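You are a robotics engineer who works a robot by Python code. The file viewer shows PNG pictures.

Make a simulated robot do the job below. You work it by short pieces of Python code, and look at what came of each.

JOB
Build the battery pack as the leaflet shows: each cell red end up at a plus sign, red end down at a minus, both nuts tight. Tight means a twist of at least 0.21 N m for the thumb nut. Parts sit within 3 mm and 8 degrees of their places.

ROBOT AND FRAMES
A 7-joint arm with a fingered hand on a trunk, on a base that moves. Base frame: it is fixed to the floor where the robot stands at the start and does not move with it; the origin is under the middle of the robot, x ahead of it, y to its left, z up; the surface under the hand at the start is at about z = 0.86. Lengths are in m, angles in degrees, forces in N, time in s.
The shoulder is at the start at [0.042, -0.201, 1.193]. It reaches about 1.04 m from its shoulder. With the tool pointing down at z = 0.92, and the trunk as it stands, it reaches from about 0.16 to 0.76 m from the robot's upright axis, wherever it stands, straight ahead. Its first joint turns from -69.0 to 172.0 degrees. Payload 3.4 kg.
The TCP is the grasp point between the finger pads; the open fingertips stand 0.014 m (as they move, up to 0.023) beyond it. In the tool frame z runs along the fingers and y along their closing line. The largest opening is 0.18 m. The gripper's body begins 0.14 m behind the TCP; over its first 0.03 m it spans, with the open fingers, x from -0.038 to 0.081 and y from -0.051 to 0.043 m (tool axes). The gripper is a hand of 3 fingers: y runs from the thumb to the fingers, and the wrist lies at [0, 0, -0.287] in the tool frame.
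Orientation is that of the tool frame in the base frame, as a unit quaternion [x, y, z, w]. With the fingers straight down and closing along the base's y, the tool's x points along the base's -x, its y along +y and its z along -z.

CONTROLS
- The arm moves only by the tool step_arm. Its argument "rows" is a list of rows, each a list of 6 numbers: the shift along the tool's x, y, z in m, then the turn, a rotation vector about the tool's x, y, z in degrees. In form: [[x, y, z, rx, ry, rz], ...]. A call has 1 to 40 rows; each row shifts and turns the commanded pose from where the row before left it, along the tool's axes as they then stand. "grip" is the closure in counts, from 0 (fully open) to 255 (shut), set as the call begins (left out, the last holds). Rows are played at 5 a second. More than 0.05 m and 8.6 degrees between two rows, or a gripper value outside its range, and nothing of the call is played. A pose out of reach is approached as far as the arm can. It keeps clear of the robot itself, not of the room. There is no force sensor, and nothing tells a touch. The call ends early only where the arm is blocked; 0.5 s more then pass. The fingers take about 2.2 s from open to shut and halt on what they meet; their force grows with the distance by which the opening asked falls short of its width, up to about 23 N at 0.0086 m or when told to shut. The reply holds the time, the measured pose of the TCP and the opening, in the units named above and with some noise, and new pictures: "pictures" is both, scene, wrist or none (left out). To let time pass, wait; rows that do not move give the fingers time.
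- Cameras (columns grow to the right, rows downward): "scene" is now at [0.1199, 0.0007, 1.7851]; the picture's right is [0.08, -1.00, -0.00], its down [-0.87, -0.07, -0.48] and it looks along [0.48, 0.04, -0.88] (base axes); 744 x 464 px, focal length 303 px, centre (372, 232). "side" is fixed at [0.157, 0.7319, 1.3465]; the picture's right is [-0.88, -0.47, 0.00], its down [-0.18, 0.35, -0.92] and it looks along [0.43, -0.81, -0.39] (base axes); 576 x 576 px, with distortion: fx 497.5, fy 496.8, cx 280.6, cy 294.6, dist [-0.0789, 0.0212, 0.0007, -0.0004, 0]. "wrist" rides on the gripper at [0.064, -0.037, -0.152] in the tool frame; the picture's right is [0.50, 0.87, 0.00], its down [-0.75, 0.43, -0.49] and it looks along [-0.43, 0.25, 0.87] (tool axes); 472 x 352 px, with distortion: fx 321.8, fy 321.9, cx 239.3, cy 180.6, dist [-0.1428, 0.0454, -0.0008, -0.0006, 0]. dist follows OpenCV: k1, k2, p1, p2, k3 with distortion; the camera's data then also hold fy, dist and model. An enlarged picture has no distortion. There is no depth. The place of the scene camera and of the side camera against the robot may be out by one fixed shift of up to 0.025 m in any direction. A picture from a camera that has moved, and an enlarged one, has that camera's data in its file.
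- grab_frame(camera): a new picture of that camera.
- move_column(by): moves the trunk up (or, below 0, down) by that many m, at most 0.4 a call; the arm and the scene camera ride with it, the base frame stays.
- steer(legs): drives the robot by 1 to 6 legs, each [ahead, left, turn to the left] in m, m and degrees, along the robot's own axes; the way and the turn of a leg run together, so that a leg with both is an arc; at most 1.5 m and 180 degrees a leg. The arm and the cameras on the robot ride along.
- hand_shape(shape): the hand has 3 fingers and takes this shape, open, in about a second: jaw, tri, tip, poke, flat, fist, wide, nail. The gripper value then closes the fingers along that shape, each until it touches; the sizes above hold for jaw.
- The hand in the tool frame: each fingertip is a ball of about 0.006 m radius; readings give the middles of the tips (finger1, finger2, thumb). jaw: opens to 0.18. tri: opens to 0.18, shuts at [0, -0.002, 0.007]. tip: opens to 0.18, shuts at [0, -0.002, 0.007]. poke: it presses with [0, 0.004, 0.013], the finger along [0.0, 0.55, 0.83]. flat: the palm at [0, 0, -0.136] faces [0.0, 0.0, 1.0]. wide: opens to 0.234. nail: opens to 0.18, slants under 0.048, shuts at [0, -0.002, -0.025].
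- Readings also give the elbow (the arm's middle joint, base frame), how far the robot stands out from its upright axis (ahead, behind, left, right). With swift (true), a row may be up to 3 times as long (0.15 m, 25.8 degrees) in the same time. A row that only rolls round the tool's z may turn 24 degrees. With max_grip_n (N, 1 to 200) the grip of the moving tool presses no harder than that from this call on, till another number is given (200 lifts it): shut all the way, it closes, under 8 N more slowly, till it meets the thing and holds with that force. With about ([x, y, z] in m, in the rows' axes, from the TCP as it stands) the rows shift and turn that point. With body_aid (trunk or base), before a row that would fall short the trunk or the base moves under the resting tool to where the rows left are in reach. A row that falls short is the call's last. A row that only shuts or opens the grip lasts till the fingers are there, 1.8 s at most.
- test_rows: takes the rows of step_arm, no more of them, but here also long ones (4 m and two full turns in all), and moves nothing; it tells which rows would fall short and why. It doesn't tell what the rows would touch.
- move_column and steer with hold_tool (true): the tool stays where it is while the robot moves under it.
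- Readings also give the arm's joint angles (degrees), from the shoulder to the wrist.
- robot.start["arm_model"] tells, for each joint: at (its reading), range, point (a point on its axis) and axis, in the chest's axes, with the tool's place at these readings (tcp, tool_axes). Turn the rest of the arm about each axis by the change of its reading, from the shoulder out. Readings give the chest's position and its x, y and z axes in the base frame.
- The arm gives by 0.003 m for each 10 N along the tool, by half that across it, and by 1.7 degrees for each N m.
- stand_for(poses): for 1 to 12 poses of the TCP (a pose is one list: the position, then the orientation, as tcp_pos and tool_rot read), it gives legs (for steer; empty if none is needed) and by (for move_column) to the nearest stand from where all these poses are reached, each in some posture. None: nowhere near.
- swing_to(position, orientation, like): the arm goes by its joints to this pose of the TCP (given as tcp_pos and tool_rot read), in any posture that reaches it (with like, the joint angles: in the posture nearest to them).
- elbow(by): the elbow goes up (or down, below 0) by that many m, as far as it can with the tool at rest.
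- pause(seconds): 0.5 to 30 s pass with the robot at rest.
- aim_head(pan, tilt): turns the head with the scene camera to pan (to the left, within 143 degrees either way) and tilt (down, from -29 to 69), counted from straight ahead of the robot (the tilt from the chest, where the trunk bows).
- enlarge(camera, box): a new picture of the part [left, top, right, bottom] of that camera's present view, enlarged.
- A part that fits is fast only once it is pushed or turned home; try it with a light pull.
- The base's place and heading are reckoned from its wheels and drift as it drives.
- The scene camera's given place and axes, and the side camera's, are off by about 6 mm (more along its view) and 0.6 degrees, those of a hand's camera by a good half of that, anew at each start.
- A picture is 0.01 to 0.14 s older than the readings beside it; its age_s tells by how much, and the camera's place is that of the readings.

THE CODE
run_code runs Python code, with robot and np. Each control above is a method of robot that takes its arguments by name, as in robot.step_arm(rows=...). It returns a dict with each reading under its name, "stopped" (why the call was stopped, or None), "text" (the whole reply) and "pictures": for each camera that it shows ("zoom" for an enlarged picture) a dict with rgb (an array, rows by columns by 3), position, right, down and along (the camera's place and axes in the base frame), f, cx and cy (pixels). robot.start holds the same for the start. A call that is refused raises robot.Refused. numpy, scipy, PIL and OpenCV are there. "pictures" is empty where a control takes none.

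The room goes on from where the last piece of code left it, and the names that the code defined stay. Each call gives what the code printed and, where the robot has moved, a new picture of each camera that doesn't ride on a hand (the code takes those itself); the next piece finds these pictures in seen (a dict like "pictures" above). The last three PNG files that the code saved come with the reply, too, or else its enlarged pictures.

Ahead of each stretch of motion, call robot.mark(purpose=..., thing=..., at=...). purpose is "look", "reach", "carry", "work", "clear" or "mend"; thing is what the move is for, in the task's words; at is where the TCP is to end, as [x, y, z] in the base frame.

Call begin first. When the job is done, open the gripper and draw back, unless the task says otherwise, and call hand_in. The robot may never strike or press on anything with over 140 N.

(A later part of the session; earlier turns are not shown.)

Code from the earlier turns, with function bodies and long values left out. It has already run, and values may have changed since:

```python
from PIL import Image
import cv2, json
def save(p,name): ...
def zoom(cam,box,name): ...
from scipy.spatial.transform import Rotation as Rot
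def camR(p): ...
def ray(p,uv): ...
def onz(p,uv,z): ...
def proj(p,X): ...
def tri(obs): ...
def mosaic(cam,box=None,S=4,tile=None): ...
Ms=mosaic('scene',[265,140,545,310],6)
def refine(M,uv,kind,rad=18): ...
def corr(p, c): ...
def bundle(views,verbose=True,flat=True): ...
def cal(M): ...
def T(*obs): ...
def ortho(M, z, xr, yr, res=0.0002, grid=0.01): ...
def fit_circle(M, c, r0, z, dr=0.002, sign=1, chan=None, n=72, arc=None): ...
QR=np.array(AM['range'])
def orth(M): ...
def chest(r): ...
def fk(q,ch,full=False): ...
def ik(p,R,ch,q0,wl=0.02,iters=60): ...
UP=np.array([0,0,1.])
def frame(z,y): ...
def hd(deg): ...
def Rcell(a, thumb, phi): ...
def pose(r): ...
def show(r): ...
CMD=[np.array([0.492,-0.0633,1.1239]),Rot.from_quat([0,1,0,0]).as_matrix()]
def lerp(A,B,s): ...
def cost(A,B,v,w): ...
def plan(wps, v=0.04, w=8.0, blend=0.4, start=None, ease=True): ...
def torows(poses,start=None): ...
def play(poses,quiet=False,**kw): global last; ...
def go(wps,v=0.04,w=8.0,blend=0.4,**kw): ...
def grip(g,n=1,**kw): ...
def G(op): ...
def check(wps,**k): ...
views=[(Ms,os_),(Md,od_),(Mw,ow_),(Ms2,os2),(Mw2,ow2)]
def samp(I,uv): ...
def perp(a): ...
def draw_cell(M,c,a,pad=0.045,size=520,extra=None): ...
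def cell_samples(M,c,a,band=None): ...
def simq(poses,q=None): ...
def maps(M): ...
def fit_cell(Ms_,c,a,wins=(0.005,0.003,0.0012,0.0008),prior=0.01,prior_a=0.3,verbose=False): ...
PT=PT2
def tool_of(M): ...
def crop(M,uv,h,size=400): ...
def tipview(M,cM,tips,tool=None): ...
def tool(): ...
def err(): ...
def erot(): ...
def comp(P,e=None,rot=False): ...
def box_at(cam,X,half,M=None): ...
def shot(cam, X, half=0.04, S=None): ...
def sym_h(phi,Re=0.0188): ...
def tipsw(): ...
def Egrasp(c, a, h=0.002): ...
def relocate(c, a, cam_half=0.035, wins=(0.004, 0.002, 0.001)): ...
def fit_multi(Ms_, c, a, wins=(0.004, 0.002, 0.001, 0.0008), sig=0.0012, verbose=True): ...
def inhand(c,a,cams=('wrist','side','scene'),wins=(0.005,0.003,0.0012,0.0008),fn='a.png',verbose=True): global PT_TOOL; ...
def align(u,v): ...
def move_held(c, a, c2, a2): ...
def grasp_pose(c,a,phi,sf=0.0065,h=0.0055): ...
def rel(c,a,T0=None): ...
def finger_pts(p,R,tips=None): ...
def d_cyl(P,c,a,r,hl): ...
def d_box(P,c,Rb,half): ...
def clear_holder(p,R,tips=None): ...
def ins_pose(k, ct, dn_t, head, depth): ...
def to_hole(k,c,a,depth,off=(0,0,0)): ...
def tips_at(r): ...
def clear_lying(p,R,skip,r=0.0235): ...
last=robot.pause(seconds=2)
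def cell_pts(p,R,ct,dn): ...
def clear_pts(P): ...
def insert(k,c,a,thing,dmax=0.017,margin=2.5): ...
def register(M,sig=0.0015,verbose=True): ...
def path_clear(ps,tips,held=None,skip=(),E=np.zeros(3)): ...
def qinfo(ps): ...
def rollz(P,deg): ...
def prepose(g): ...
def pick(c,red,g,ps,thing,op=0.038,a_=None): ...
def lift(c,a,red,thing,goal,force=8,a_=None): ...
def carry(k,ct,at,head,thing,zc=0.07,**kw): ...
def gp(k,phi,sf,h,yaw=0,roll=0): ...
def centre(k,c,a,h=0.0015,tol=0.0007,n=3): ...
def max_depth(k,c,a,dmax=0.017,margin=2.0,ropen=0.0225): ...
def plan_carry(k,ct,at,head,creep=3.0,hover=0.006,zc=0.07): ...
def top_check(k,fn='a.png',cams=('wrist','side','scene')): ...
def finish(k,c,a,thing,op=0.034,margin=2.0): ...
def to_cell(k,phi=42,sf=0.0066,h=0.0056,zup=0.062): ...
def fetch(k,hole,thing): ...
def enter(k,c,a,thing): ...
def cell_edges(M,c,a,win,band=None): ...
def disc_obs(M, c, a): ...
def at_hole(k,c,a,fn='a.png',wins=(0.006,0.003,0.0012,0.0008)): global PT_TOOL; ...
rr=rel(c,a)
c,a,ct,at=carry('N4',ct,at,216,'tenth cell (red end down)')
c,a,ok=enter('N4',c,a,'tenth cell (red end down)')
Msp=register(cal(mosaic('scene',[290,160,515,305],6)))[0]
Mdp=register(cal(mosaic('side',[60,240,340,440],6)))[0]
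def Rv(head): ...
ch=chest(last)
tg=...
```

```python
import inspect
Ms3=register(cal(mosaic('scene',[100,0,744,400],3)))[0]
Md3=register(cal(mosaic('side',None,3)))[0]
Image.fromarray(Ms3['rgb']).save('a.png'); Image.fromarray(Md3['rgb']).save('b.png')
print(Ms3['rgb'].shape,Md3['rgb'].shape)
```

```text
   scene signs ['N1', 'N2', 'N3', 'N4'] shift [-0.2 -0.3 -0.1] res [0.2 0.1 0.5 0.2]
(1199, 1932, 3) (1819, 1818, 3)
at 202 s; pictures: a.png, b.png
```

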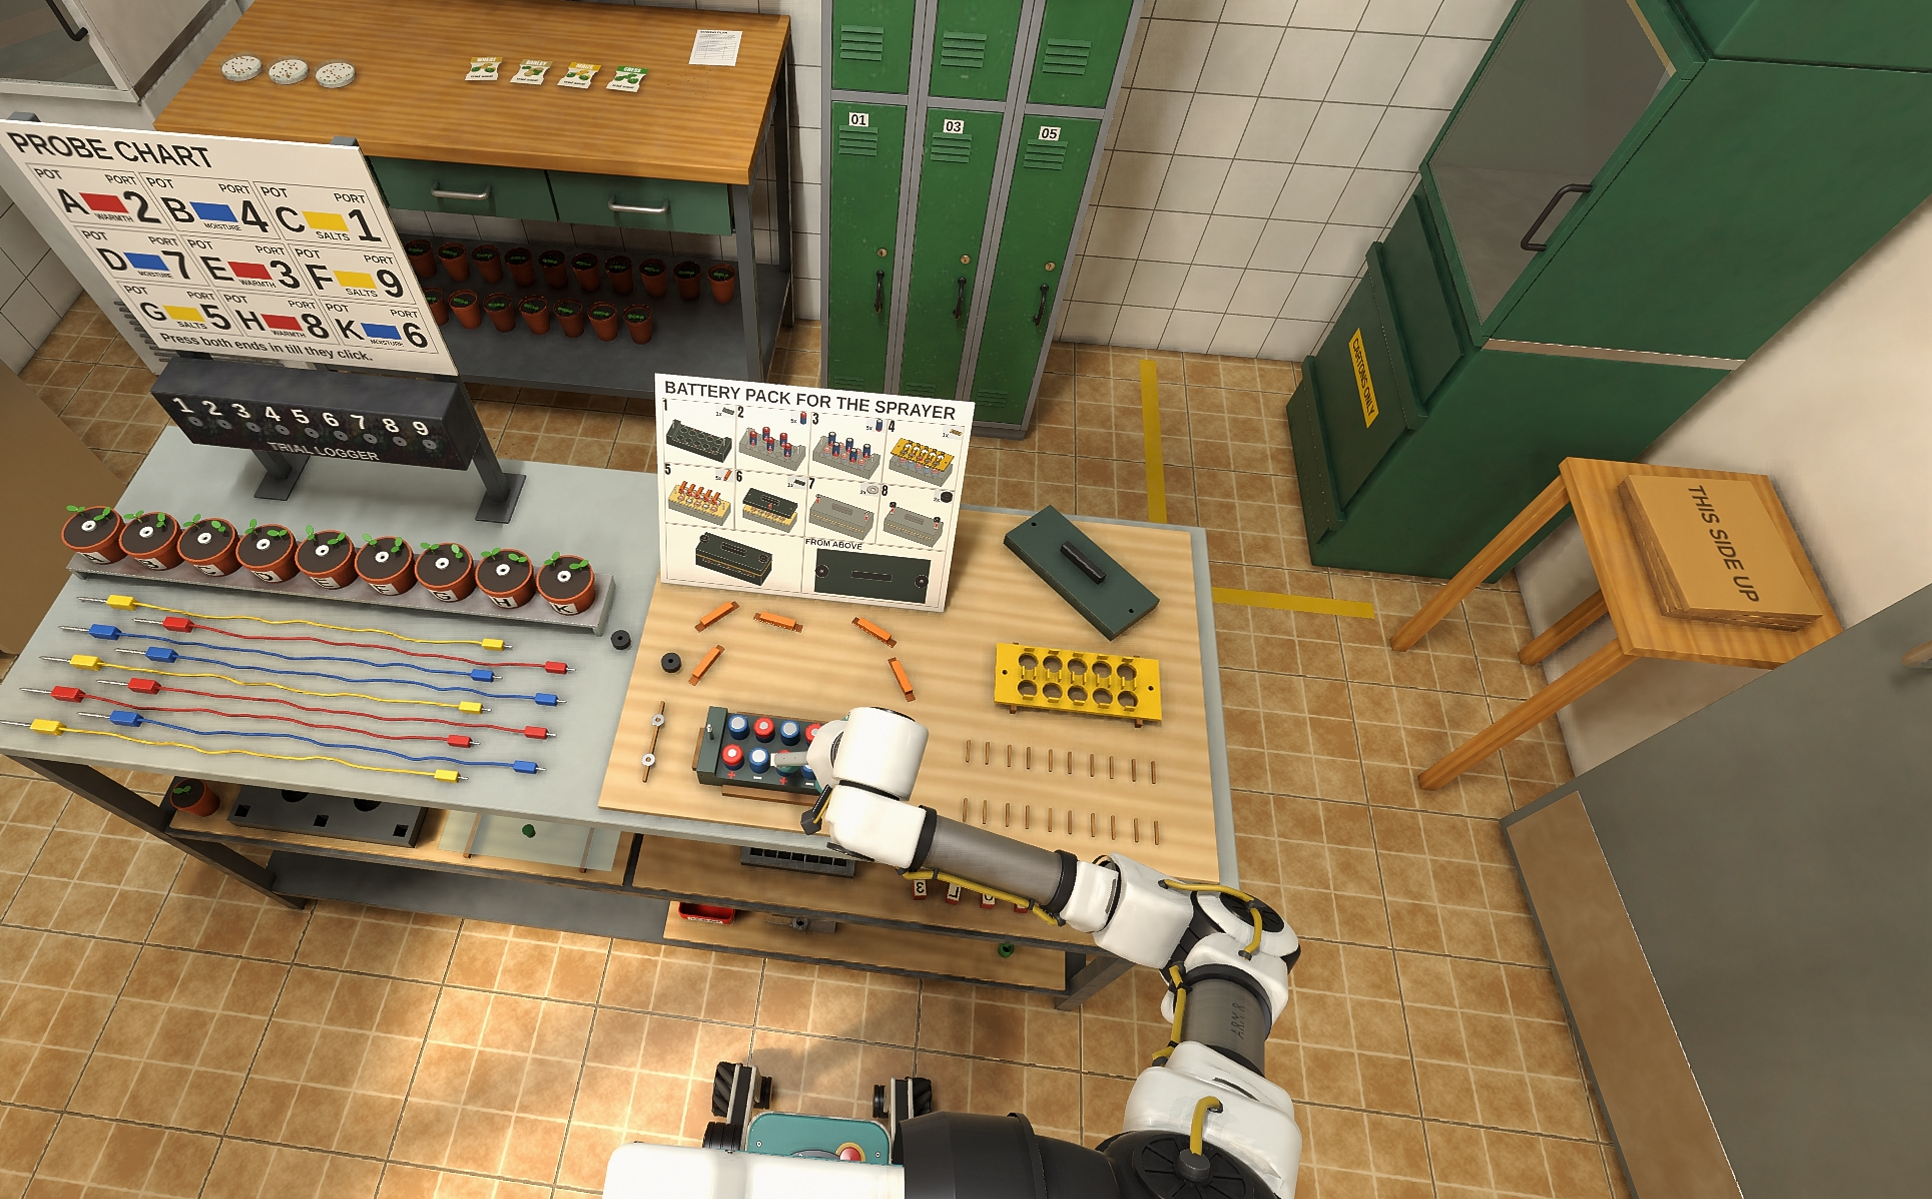

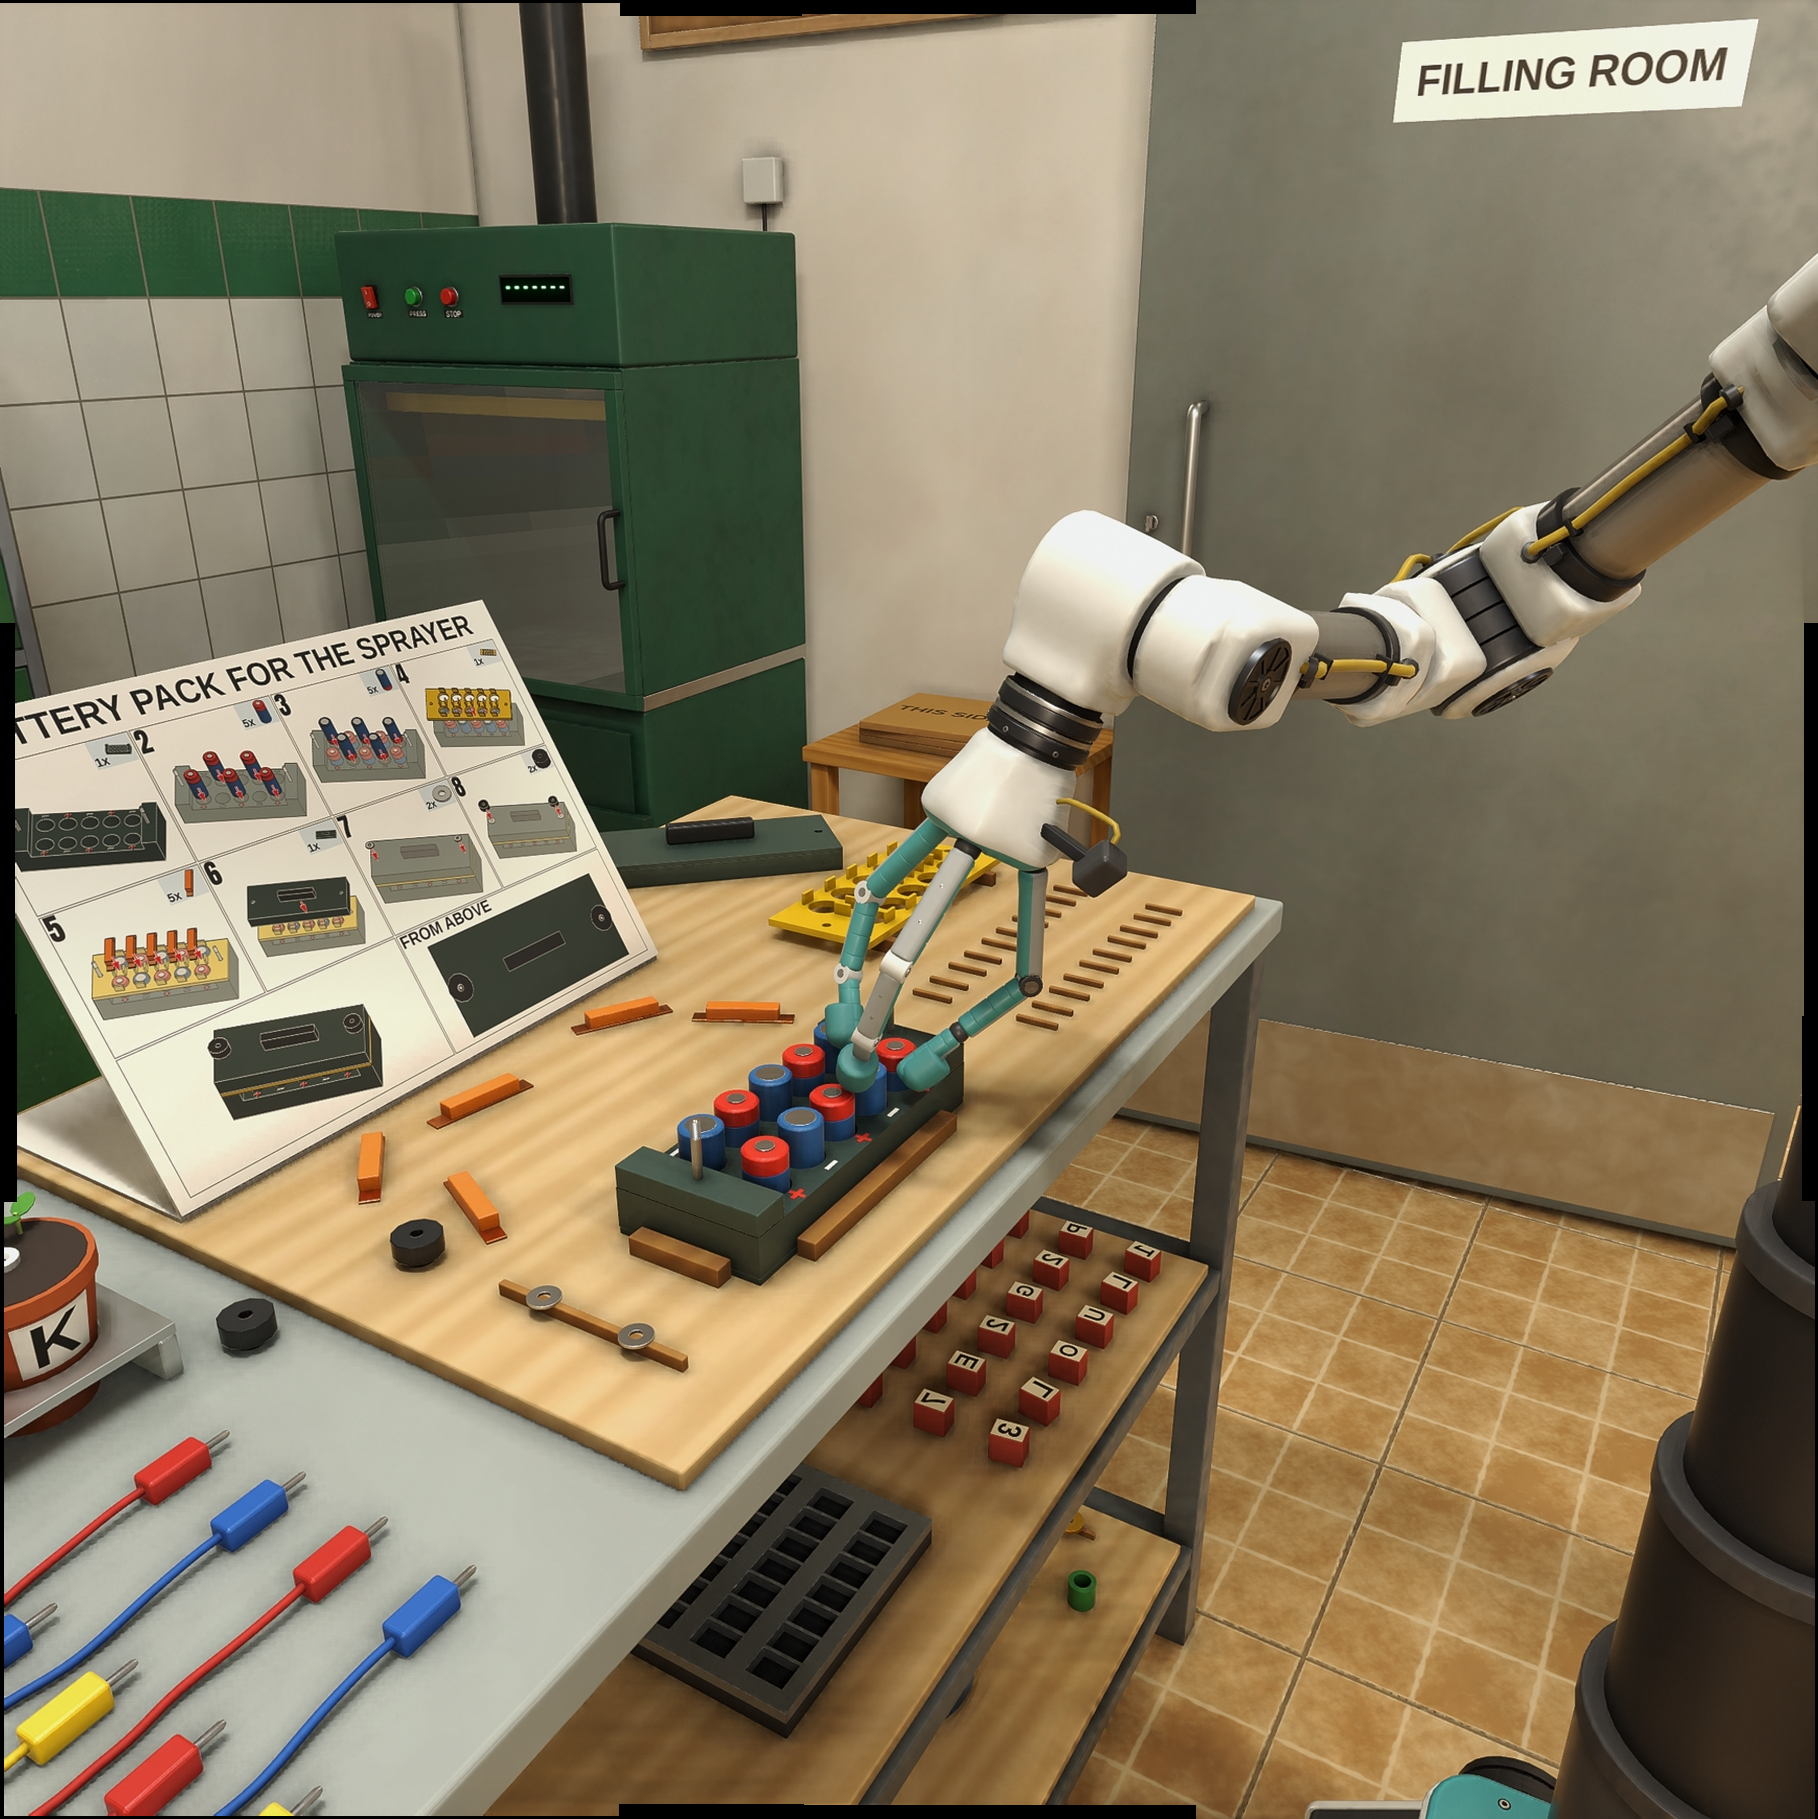

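```python
A=mosaic('side',[0,190,215,390],6)
Image.fromarray(A['rgb']).save('a.png')
B=register(cal(mosaic('scene',[420,160,500,245],6)),verbose=False)[0]
Image.fromarray(cv2.resize(B['rgb'],None,fx=2,fy=2,interpolation=cv2.INTER_CUBIC)).save('b.png')
C=mosaic('scene',[310,120,430,210],6)
Image.fromarray(cv2.resize(C['rgb'],None,fx=2,fy=2,interpolation=cv2.INTER_CUBIC)).save('c.png')
```

```text
at 202 s; pictures: a.png, b.png, c.png
```

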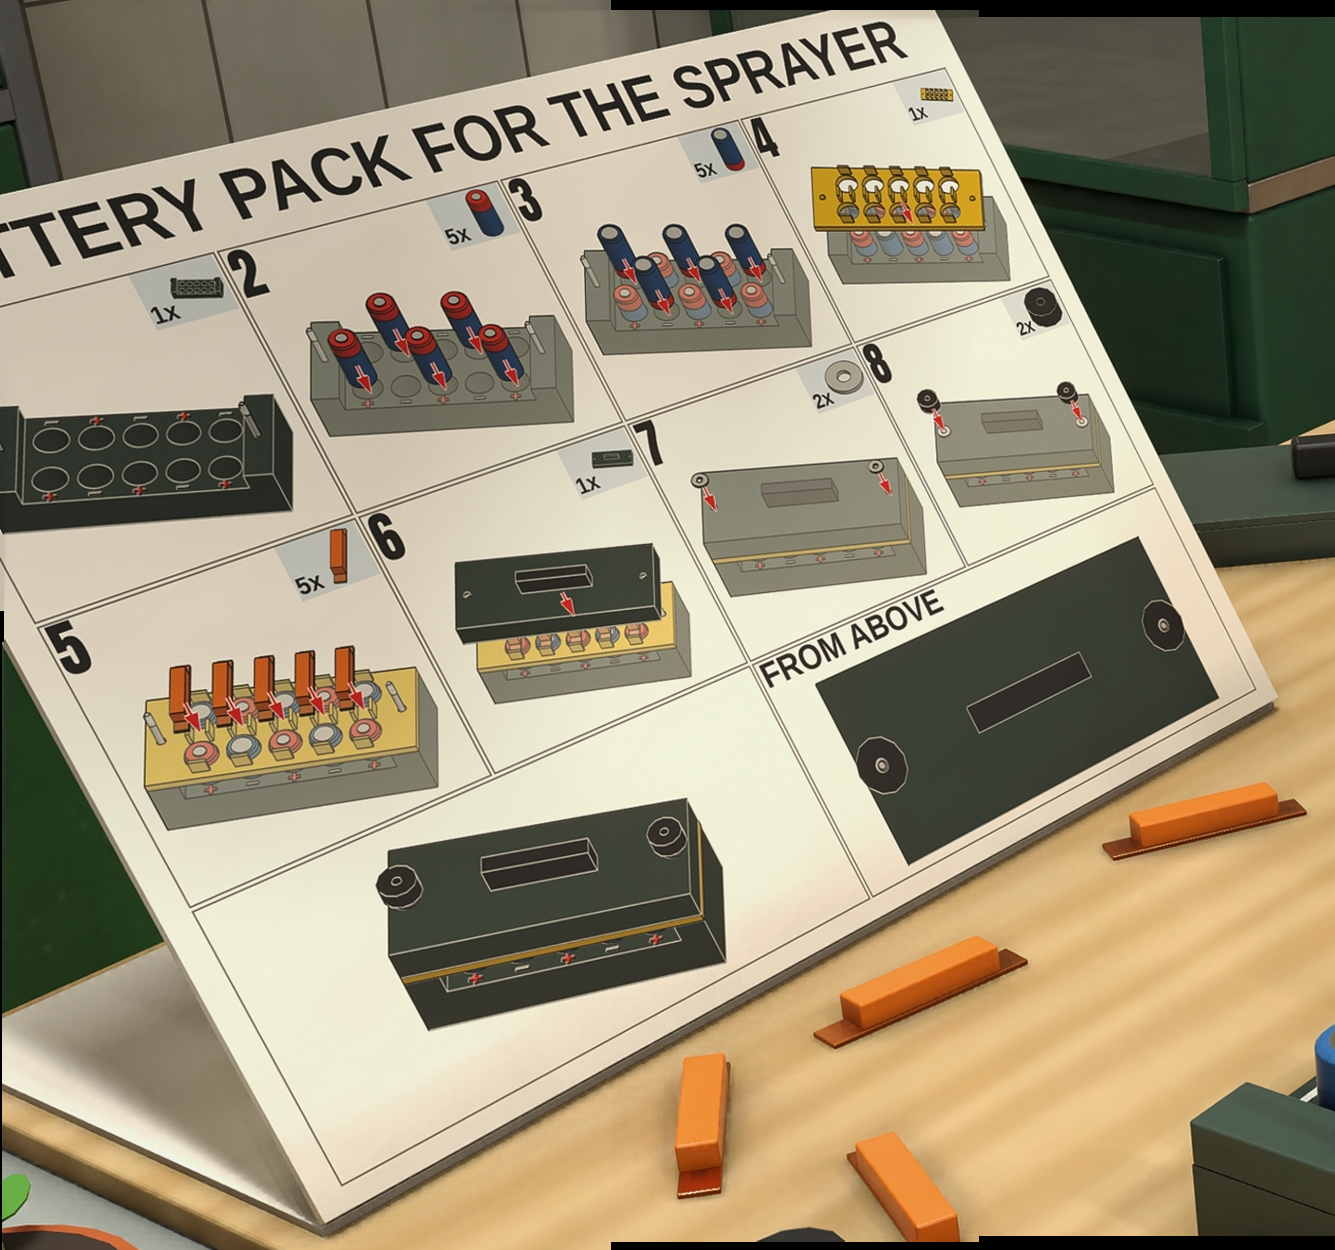

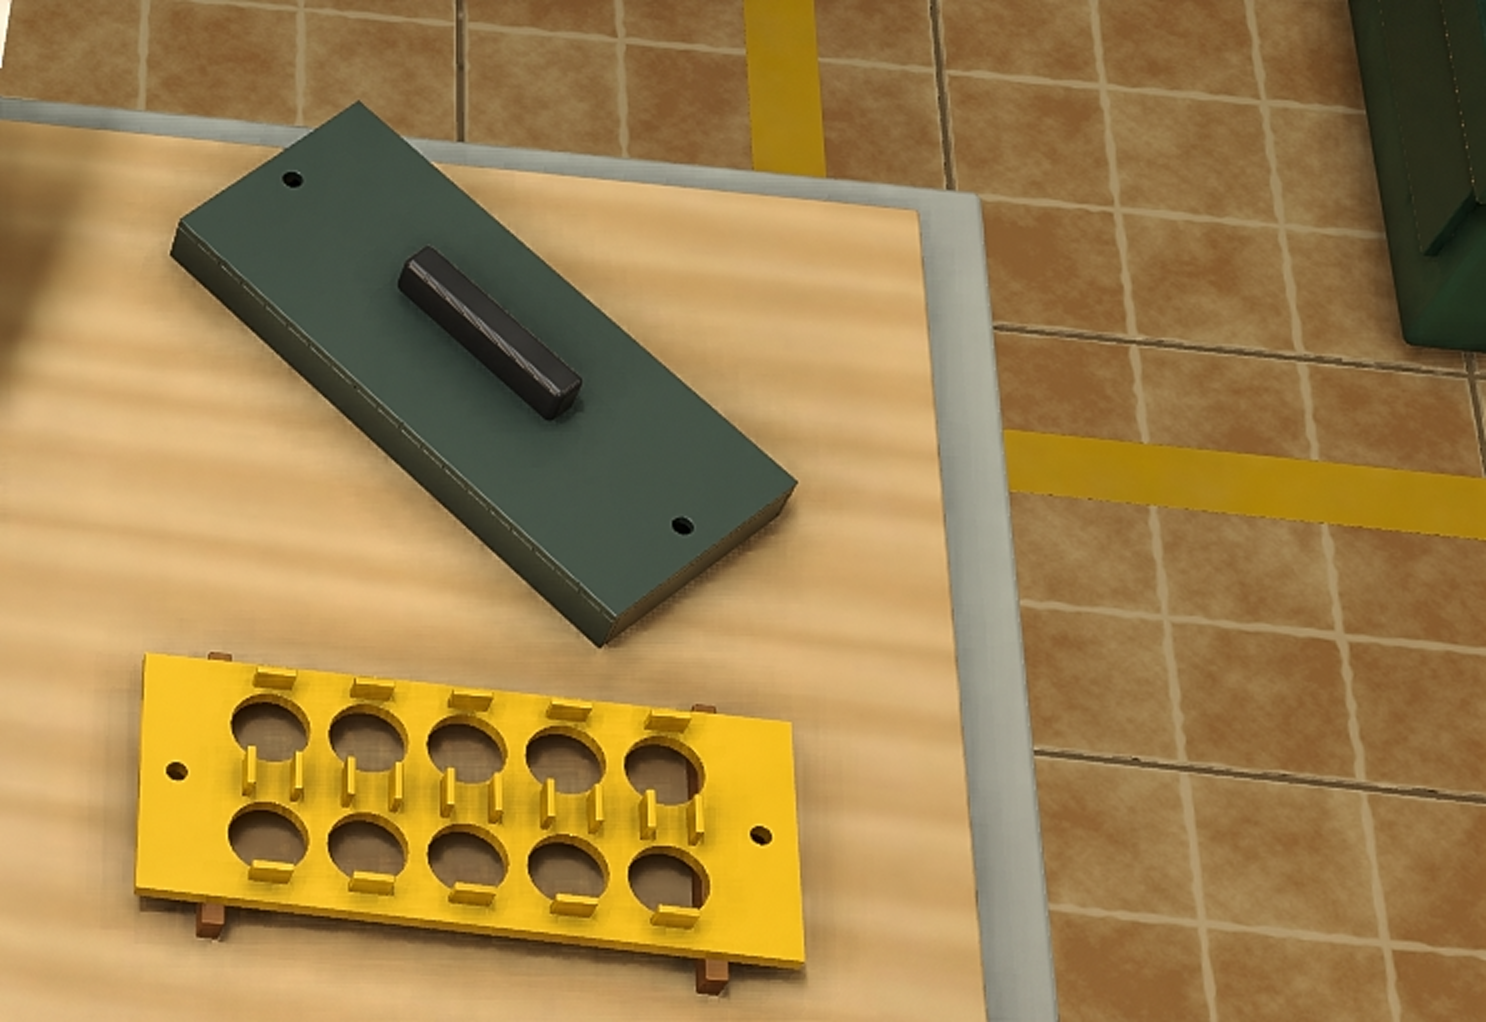

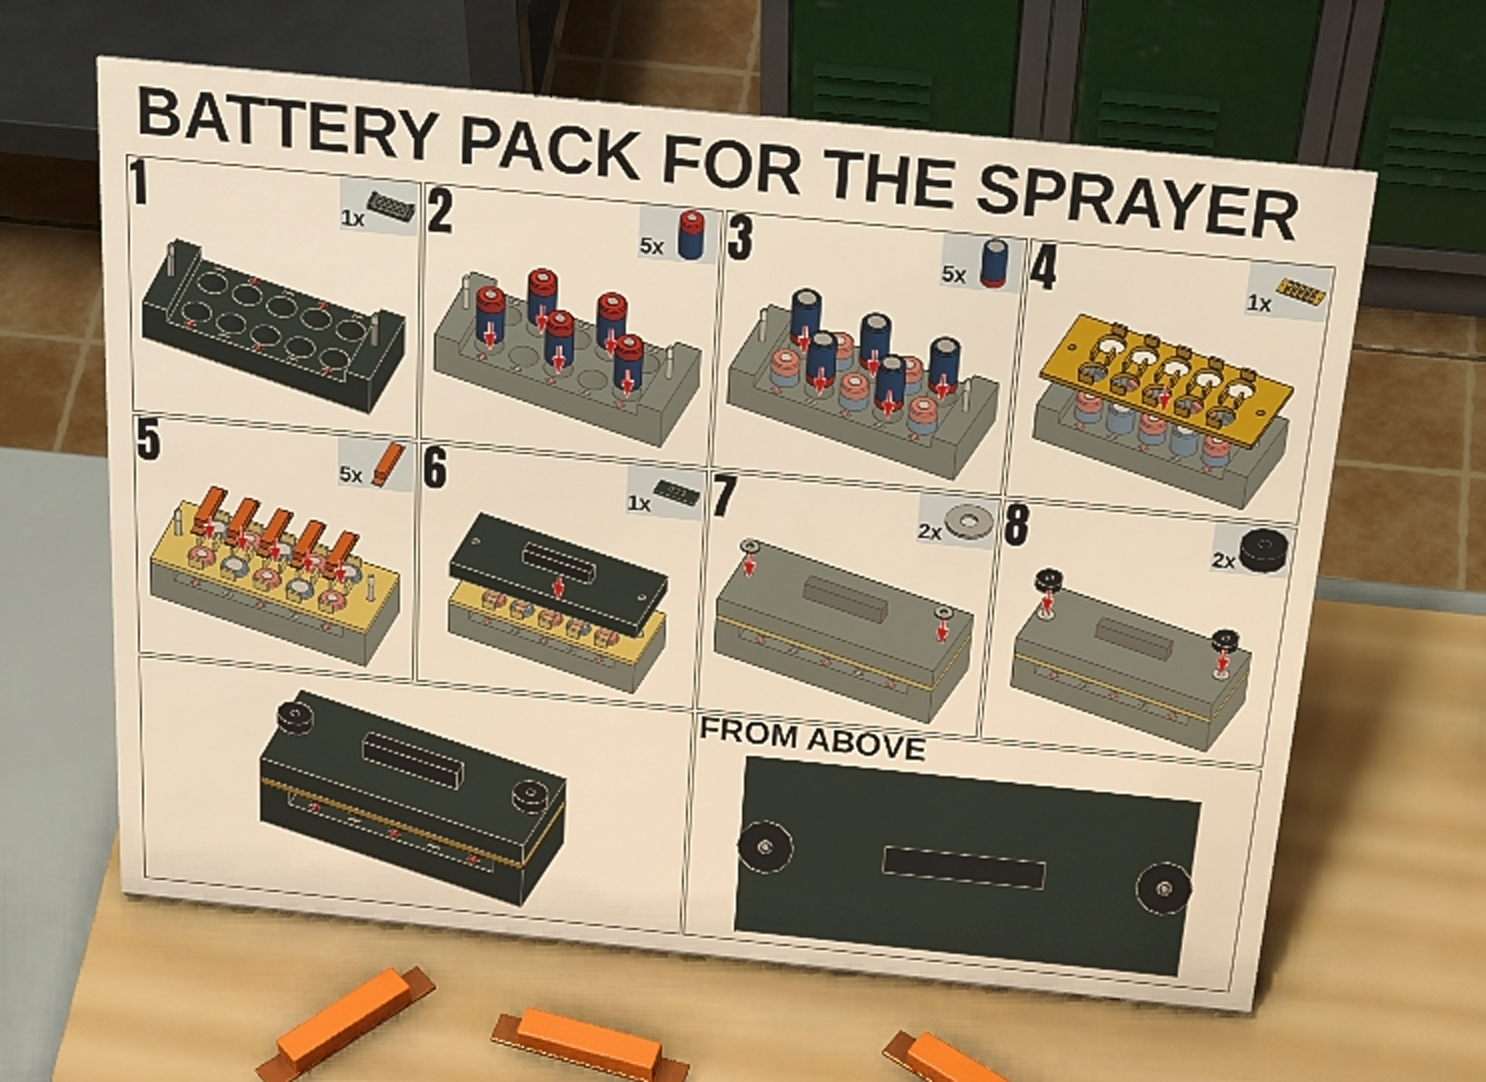

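```python
Msl=register(cal(mosaic('scene',[310,190,420,275],6)),verbose=True)[0]
Mdl=register(cal(mosaic('side',[90,270,260,440],6)))[0]
zt=0.8733+0.0115
a=ortho(Msl,zt,(0.62,0.80),(-0.12,0.28),0.00025); b=ortho(Mdl,zt,(0.62,0.80),(-0.12,0.28),0.00025)
Image.fromarray(np.vstack([a,b])).save('a.png')
```

```text
scene signs ['N1', 'N2', 'N3', 'N4'] shift [ 0.1 -0.  -0.1] res [0.1 0.4 0.3 0.6]
at 202 s; pictures: a.png
```

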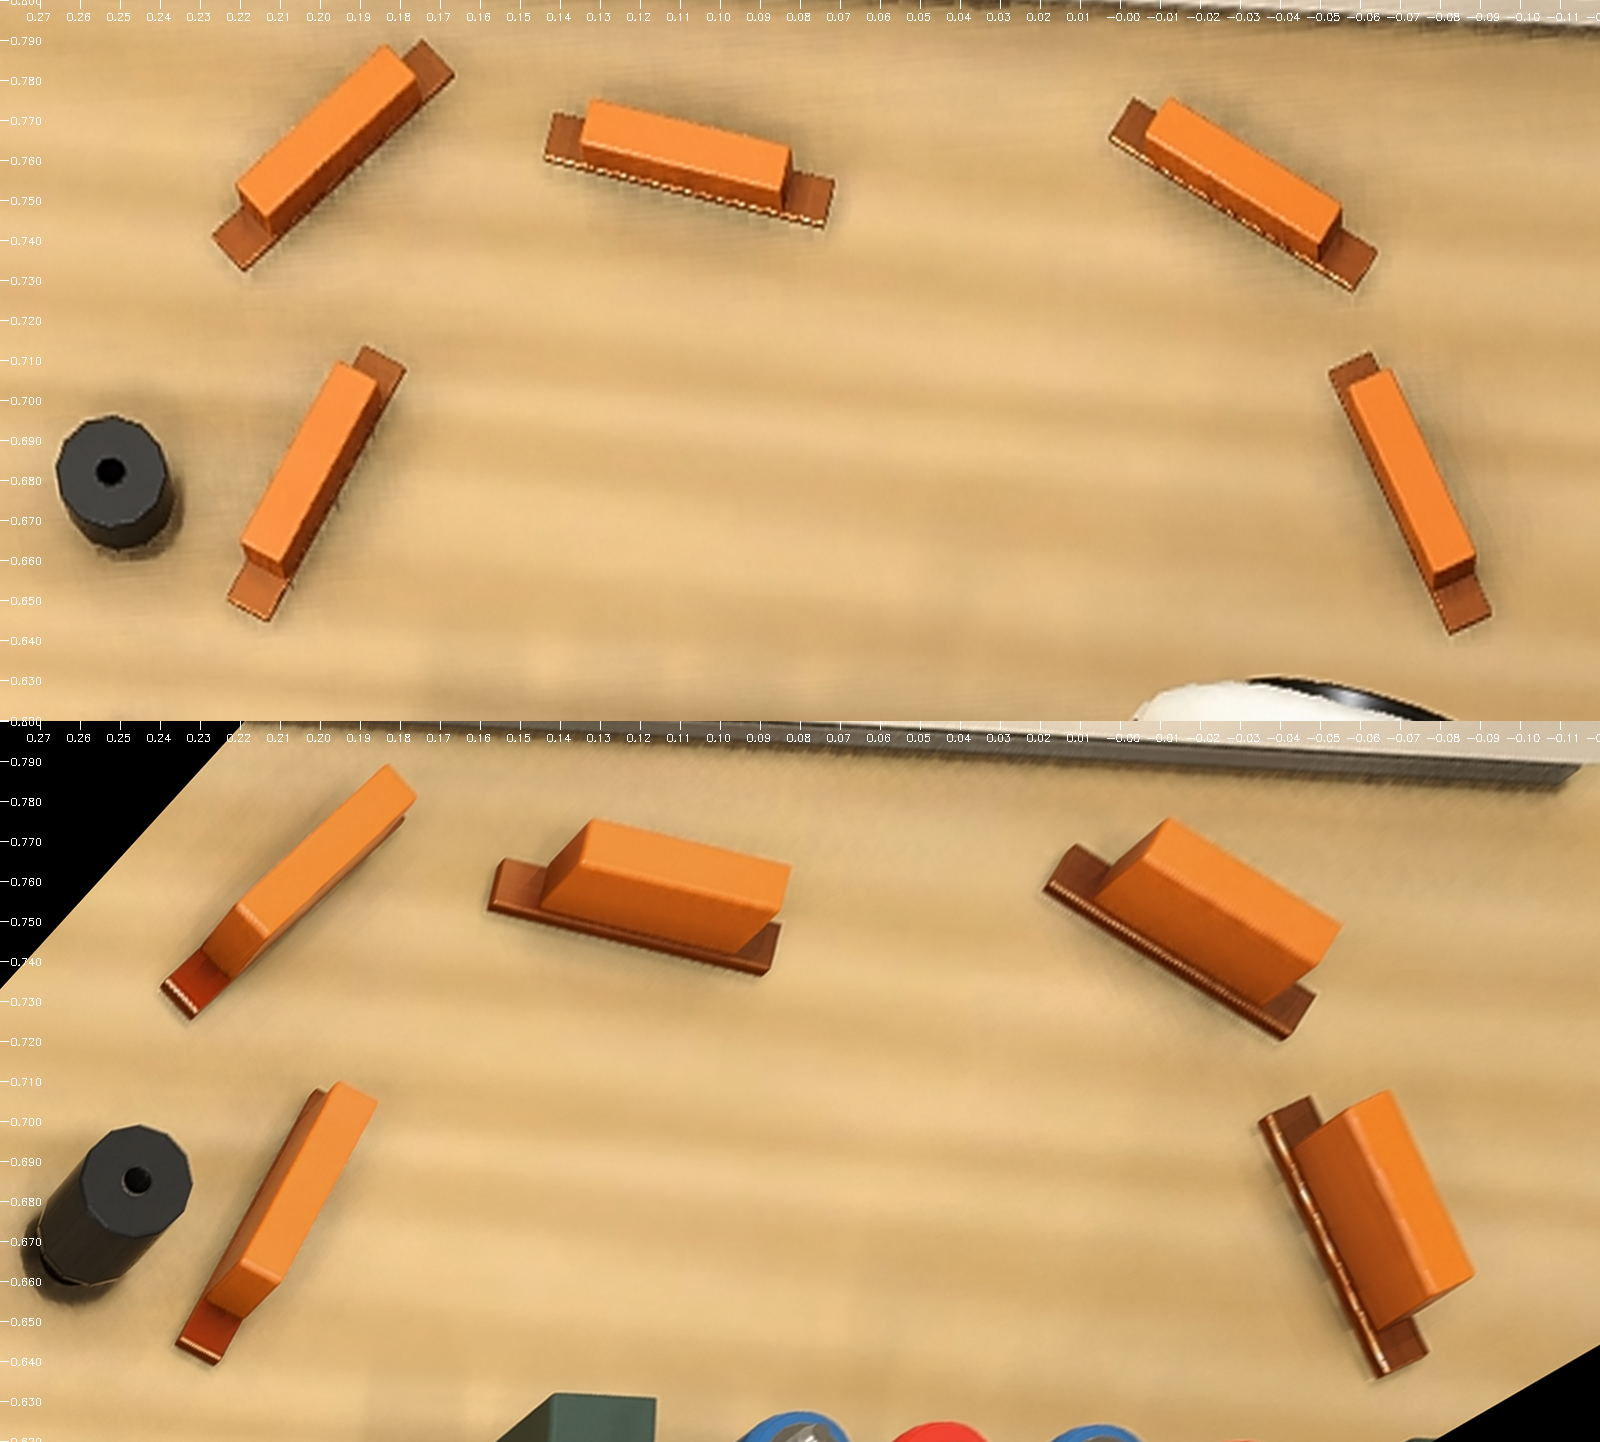

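```python
def from_px(cs):
    P=np.array([[0.80-r*0.00025,0.28-c*0.00025] for c,r in cs]); c=P.mean(0); u,s,vt=np.linalg.svd(P-c); h=np.degrees(np.arctan2(vt[0,1],vt[0,0]))
    return np.append(c,0.8848),(h+90)%180-90
LK={'A':from_px([(387,44),(416,77),(265,217),(235,184)]),'B':from_px([(592,99),(791,147),(781,189),(582,142)]),'C':from_px([(1170,97),(1342,205),(1319,242),(1146,134)]),'D':from_px([(1390,369),(1476,555),(1436,574),(1350,388)]),'E':from_px([(338,361),(377,383),(280,563),(241,541)])}
print(LK)
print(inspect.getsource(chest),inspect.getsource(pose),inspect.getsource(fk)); print(QR)
ch0=chest(last); print(ch0)
def reach(p,head,st,q0=None):
    ch=(ch0[0]+np.array(st),ch0[1]); best=None
    q,e,m=ik(np.array(p),Rv(head),ch,np.array([42,29,-73,100,32,-82,43]) if q0 is None else q0,iters=120)
    return np.round(q).astype(int).tolist(),round(e*1000,1),round(m)
for st in [(0.125,0,-0.11),(0.125,0.05,-0.11),(0.125,0.08,-0.11)]:
    print(st)
    for n,p,h in [('plate',(0.708,-0.316,0.891),177),('holder',(0.563,0.072,0.93),177),('holder hi',(0.563,0.072,0.99),177),('A',(0.767,0.199,0.89),223),('B',(0.764,0.108,0.89),166),('C',(0.758,-0.031,0.89),148),('D',(0.682,-0.073,0.89),115),('D',(0.682,-0.073,0.89),295),('E',(0.684,0.203,0.89),242),('l1',(0.549,0.141,0.947),267),('l5',(0.542,0.005,0.947),87),('l5',(0.542,0.005,0.947),267),('lid',(0.882,-0.33,0.91),132),('lid hi',(0.882,-0.33,0.98),132),('NA',(0.679,0.251,0.89),200),('NB',(0.718,0.332,0.88),200),('sL',(0.55,0.173,0.965),267),('sR',(0.54,-0.027,0.965),267)]:
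        print('  ',n,h,reach(p,h,st))
```

```text
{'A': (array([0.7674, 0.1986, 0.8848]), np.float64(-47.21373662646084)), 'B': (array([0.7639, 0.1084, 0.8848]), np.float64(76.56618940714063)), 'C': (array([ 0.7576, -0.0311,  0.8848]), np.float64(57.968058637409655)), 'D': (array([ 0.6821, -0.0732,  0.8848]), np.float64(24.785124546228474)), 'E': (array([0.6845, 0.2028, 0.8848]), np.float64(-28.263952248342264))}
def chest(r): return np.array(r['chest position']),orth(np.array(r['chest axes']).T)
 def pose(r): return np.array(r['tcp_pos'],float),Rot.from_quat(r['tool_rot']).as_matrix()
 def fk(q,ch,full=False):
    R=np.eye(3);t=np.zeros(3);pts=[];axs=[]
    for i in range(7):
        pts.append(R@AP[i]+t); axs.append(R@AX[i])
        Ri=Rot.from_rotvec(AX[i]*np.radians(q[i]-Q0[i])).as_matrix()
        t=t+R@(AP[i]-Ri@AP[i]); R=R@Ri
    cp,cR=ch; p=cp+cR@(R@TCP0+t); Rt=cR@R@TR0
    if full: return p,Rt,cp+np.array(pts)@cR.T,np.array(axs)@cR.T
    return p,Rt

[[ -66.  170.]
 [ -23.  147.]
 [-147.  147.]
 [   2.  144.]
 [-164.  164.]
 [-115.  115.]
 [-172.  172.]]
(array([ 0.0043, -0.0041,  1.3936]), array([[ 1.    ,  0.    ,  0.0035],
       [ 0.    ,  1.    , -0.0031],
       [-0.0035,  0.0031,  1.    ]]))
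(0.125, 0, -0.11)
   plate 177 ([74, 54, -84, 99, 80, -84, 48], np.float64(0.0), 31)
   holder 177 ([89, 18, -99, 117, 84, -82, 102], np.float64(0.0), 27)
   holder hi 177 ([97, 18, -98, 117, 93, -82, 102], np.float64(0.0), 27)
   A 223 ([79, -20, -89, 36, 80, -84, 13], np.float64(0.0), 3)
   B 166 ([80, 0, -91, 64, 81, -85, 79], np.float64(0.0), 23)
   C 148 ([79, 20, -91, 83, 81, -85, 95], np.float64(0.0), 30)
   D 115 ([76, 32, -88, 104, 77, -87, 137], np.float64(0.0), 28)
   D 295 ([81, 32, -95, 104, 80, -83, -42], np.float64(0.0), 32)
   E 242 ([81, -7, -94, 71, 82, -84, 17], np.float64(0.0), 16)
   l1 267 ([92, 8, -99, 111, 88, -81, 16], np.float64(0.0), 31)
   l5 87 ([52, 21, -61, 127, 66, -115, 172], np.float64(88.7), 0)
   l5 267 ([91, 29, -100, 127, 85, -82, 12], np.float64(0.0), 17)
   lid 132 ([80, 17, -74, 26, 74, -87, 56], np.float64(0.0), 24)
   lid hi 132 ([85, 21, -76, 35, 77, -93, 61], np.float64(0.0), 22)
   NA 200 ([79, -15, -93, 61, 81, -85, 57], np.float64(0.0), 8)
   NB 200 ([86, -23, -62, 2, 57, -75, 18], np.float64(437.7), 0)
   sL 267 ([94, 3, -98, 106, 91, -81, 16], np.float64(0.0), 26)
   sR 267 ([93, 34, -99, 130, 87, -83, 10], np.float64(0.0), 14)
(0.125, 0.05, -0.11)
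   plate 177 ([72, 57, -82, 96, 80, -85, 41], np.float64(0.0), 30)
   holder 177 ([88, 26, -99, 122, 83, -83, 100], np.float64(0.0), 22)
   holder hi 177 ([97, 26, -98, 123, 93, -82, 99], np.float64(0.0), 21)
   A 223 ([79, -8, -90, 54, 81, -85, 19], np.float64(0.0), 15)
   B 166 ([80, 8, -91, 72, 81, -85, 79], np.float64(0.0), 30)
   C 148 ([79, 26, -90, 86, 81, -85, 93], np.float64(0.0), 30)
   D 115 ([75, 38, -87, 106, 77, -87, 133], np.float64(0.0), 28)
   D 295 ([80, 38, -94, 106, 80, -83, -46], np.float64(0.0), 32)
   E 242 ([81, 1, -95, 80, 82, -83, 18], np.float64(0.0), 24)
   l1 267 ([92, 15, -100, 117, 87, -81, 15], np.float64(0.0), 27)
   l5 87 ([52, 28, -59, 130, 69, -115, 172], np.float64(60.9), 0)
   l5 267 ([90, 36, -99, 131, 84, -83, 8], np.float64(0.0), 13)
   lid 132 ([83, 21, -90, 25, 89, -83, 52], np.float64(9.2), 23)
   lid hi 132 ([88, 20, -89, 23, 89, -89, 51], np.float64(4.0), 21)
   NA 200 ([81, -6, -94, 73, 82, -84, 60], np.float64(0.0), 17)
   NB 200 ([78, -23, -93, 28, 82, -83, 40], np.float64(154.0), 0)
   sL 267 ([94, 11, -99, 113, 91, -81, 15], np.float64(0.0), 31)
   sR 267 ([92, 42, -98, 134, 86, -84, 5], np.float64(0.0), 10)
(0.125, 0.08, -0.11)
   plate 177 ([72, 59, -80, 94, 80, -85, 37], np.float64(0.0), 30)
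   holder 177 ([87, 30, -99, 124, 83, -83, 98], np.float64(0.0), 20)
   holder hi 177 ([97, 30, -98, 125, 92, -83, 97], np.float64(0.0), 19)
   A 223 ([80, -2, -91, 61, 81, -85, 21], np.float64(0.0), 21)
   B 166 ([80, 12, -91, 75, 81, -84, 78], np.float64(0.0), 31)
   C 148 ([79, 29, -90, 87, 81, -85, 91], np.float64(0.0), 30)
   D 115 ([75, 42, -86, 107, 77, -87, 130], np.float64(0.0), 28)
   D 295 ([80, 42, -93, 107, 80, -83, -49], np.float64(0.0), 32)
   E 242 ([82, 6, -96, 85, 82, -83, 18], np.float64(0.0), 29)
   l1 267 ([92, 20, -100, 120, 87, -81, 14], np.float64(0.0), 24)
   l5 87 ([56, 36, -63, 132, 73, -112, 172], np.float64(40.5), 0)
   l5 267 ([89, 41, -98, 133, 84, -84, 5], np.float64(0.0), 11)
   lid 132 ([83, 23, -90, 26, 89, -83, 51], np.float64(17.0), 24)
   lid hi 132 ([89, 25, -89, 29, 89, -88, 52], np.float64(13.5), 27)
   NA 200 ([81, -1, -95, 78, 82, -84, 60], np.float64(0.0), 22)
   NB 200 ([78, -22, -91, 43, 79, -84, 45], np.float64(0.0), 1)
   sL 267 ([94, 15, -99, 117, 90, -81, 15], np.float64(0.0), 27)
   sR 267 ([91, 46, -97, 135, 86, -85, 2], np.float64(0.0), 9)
at 202 s; pictures: none, as the robot has not moved
```

```python
p0,R0=CMD[0].copy(),CMD[1].copy()
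ps1=plan([(p0+[0,0,0.055],R0)],v=0.025,ease=False)
PRE=(np.array([0.583,-0.336,1.09]),Rv(177))
ps2=plan([(p0+[0.01,-0.04,0.12],lerp((p0,R0),PRE,0.15)[1]),PRE],v=0.045,w=8,start=ps1[-1])
print(qinfo(ps1+ps2)); print(robot.test_rows(rows=torows(ps1+ps2))['text'][:400])
robot.mark(purpose='clear',thing='cell',at=list(map(float,ps1[-1][0])))
play(ps1)
robot.mark(purpose='reach',thing='yellow plate',at=[0.708,-0.316,0.892])
play(ps2,grip=51,max_grip_n=200)
before=dict(last); e_before=err(); print('err',e_before, last['fingertips'])
for k in ['N4']: top_check(k,fn='a.png',cams=('side','scene'))
r=robot.steer(legs=[[0.125,0.02,0]]); print(r['text']); last=r
```

```text
{'rows': 14, 'elbow': np.float64(126.0), 'q6': np.float64(-105.0), 'q7': np.float64(44.0), 'ikerr': np.float64(0.0)}
every row is in reach
fingertips at the last pose, as now bent (base frame): [[0.596, -0.315, 1.084], [0.595, -0.355, 1.084], [0.562, -0.334, 1.084]]
t 203.6 rows 3 tcp [0.5138 0.0378 0.9921] err mm [1.5 3.2 1.8] deg [0.13 0.07 0.16] open 0.0338 q [45.3, 28.6, -70.3, 123.3, 36.1, -87.9, 44.3]
t 206.3 rows 11 tcp [ 0.5863 -0.3337  1.09  ] err mm [3.3 2.3 0. ] deg [0.49 0.31 0.  ] open 0.146 q [64.0, 51.6, -55.8, 100.0, 76.5, -105.3, 44.8]
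err [0.0051 0.0025 0.0007] [[0.0692, 0.0389, 0.0082], [-0.0679, 0.0396, 0.0083], [0.0005, -0.0786, 0.0082]]
N4 top disc - hole mm [-0.   0.8 24.7] ['side', 'scene'] [0. 0.]
time: 208.1
tcp_pos: [0.7067, -0.3126, 1.091]
tool_rot: [0.724, 0.689, 0.001, -0.003]
opening: 0.146
shape: jaw
fingertips: [[0.0692, 0.0389, 0.0082], [-0.0679, 0.0396, 0.0083], [0.0005, -0.0786, 0.0082]]
joint angles: [63.9, 51.7, -55.8, 100.6, 76.2, -105.2, 45.1]
elbow: [0.3851, -0.4659, 1.2937]
trunk travel left (down, up): [-0.499, 0.043]
robot x, y, heading: [0.1246, 0.0181, 0.1]
stands out: [0.642, 0.286, 0.251, 0.578]
chest position: [0.1259, 0.0119, 1.3925]
chest axes: [[1.0, 0.0003, -0.0038], [-0.0002, 1.0, 0.0051], [0.0038, -0.0051, 1.0]]
head pan, tilt: [4.7, 61.1]
at 208 s; pictures: scene, side, a.png
```

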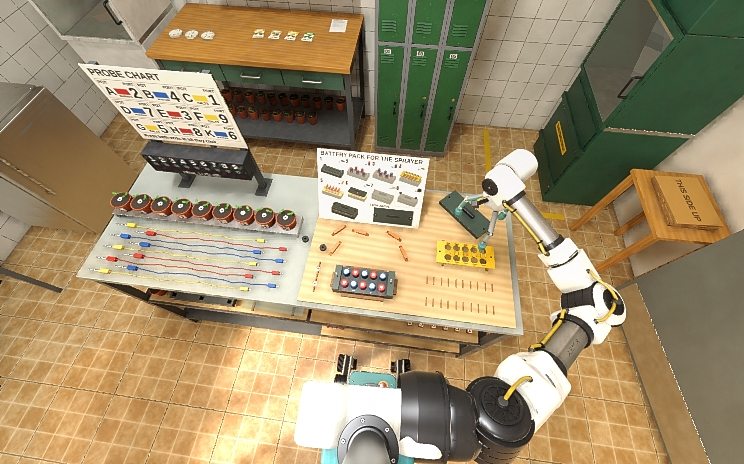

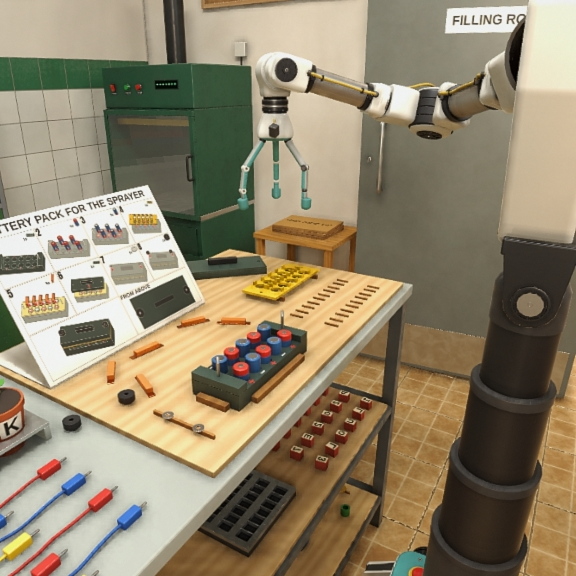

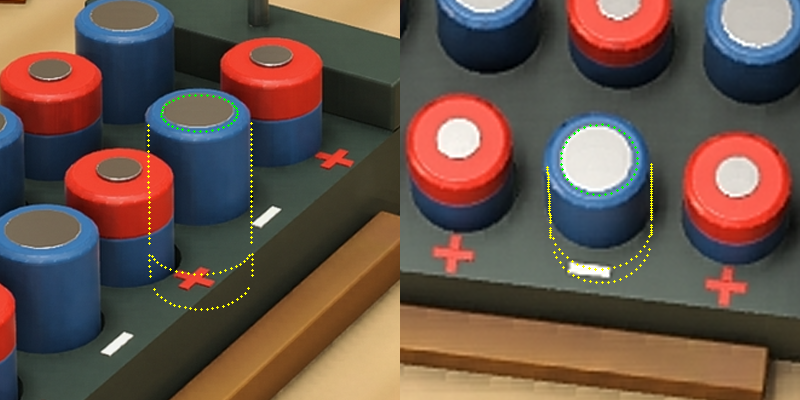

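```python
r=robot.move_column(by=-0.11); last=r; print(r['text'])
Ms4=cal(mosaic('scene',[280,150,530,340],6)); Mw4=cal(mosaic('wrist',None,3))
Image.fromarray(Ms4['rgb']).save('a.png'); Image.fromarray(Mw4['rgb']).save('b.png')
print(type(views), type(bundle)); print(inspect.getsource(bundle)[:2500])
```

```text
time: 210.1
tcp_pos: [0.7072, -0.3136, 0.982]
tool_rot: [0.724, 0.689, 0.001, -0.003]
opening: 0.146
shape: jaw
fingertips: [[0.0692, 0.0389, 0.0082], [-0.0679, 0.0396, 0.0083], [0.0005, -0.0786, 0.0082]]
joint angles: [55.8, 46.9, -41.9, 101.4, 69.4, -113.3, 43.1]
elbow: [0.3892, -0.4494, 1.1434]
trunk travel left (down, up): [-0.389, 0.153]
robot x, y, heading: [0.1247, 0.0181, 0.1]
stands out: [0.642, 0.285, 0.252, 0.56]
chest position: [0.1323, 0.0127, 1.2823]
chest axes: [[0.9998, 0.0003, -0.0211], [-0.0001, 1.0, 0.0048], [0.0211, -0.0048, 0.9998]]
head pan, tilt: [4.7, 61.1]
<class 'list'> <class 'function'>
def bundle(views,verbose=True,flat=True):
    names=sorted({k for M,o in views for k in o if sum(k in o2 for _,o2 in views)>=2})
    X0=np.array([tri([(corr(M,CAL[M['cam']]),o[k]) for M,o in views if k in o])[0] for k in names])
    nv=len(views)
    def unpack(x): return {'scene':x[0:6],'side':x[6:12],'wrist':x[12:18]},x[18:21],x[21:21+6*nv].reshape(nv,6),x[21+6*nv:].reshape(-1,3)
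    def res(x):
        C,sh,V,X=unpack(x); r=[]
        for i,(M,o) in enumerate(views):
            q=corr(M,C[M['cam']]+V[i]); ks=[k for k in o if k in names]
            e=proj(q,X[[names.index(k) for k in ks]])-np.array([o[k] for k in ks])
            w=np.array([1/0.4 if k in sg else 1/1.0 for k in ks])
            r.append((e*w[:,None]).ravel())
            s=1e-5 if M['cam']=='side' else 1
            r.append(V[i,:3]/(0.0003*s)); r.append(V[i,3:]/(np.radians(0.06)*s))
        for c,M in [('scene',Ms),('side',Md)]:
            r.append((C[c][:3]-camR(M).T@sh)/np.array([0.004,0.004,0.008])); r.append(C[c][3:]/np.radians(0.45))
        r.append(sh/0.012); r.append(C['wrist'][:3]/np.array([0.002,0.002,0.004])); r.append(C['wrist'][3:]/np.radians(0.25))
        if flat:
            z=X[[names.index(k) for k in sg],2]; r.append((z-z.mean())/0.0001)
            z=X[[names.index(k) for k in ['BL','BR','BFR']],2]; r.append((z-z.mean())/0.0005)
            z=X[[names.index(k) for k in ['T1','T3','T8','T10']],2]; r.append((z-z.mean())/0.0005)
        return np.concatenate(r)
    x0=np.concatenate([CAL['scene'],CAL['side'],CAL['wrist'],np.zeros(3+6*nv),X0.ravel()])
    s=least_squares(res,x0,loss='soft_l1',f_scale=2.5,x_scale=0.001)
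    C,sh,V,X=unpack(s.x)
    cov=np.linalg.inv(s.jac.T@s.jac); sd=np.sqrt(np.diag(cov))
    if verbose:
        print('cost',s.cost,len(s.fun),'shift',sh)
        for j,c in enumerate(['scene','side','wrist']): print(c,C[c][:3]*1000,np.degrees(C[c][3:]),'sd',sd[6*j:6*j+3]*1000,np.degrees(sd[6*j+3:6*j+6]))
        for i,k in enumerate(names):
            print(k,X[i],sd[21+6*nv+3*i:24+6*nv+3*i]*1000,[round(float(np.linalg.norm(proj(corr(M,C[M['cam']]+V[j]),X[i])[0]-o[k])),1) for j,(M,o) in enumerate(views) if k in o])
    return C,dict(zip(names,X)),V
at 210 s; pictures: scene, side, a.png, b.png
```

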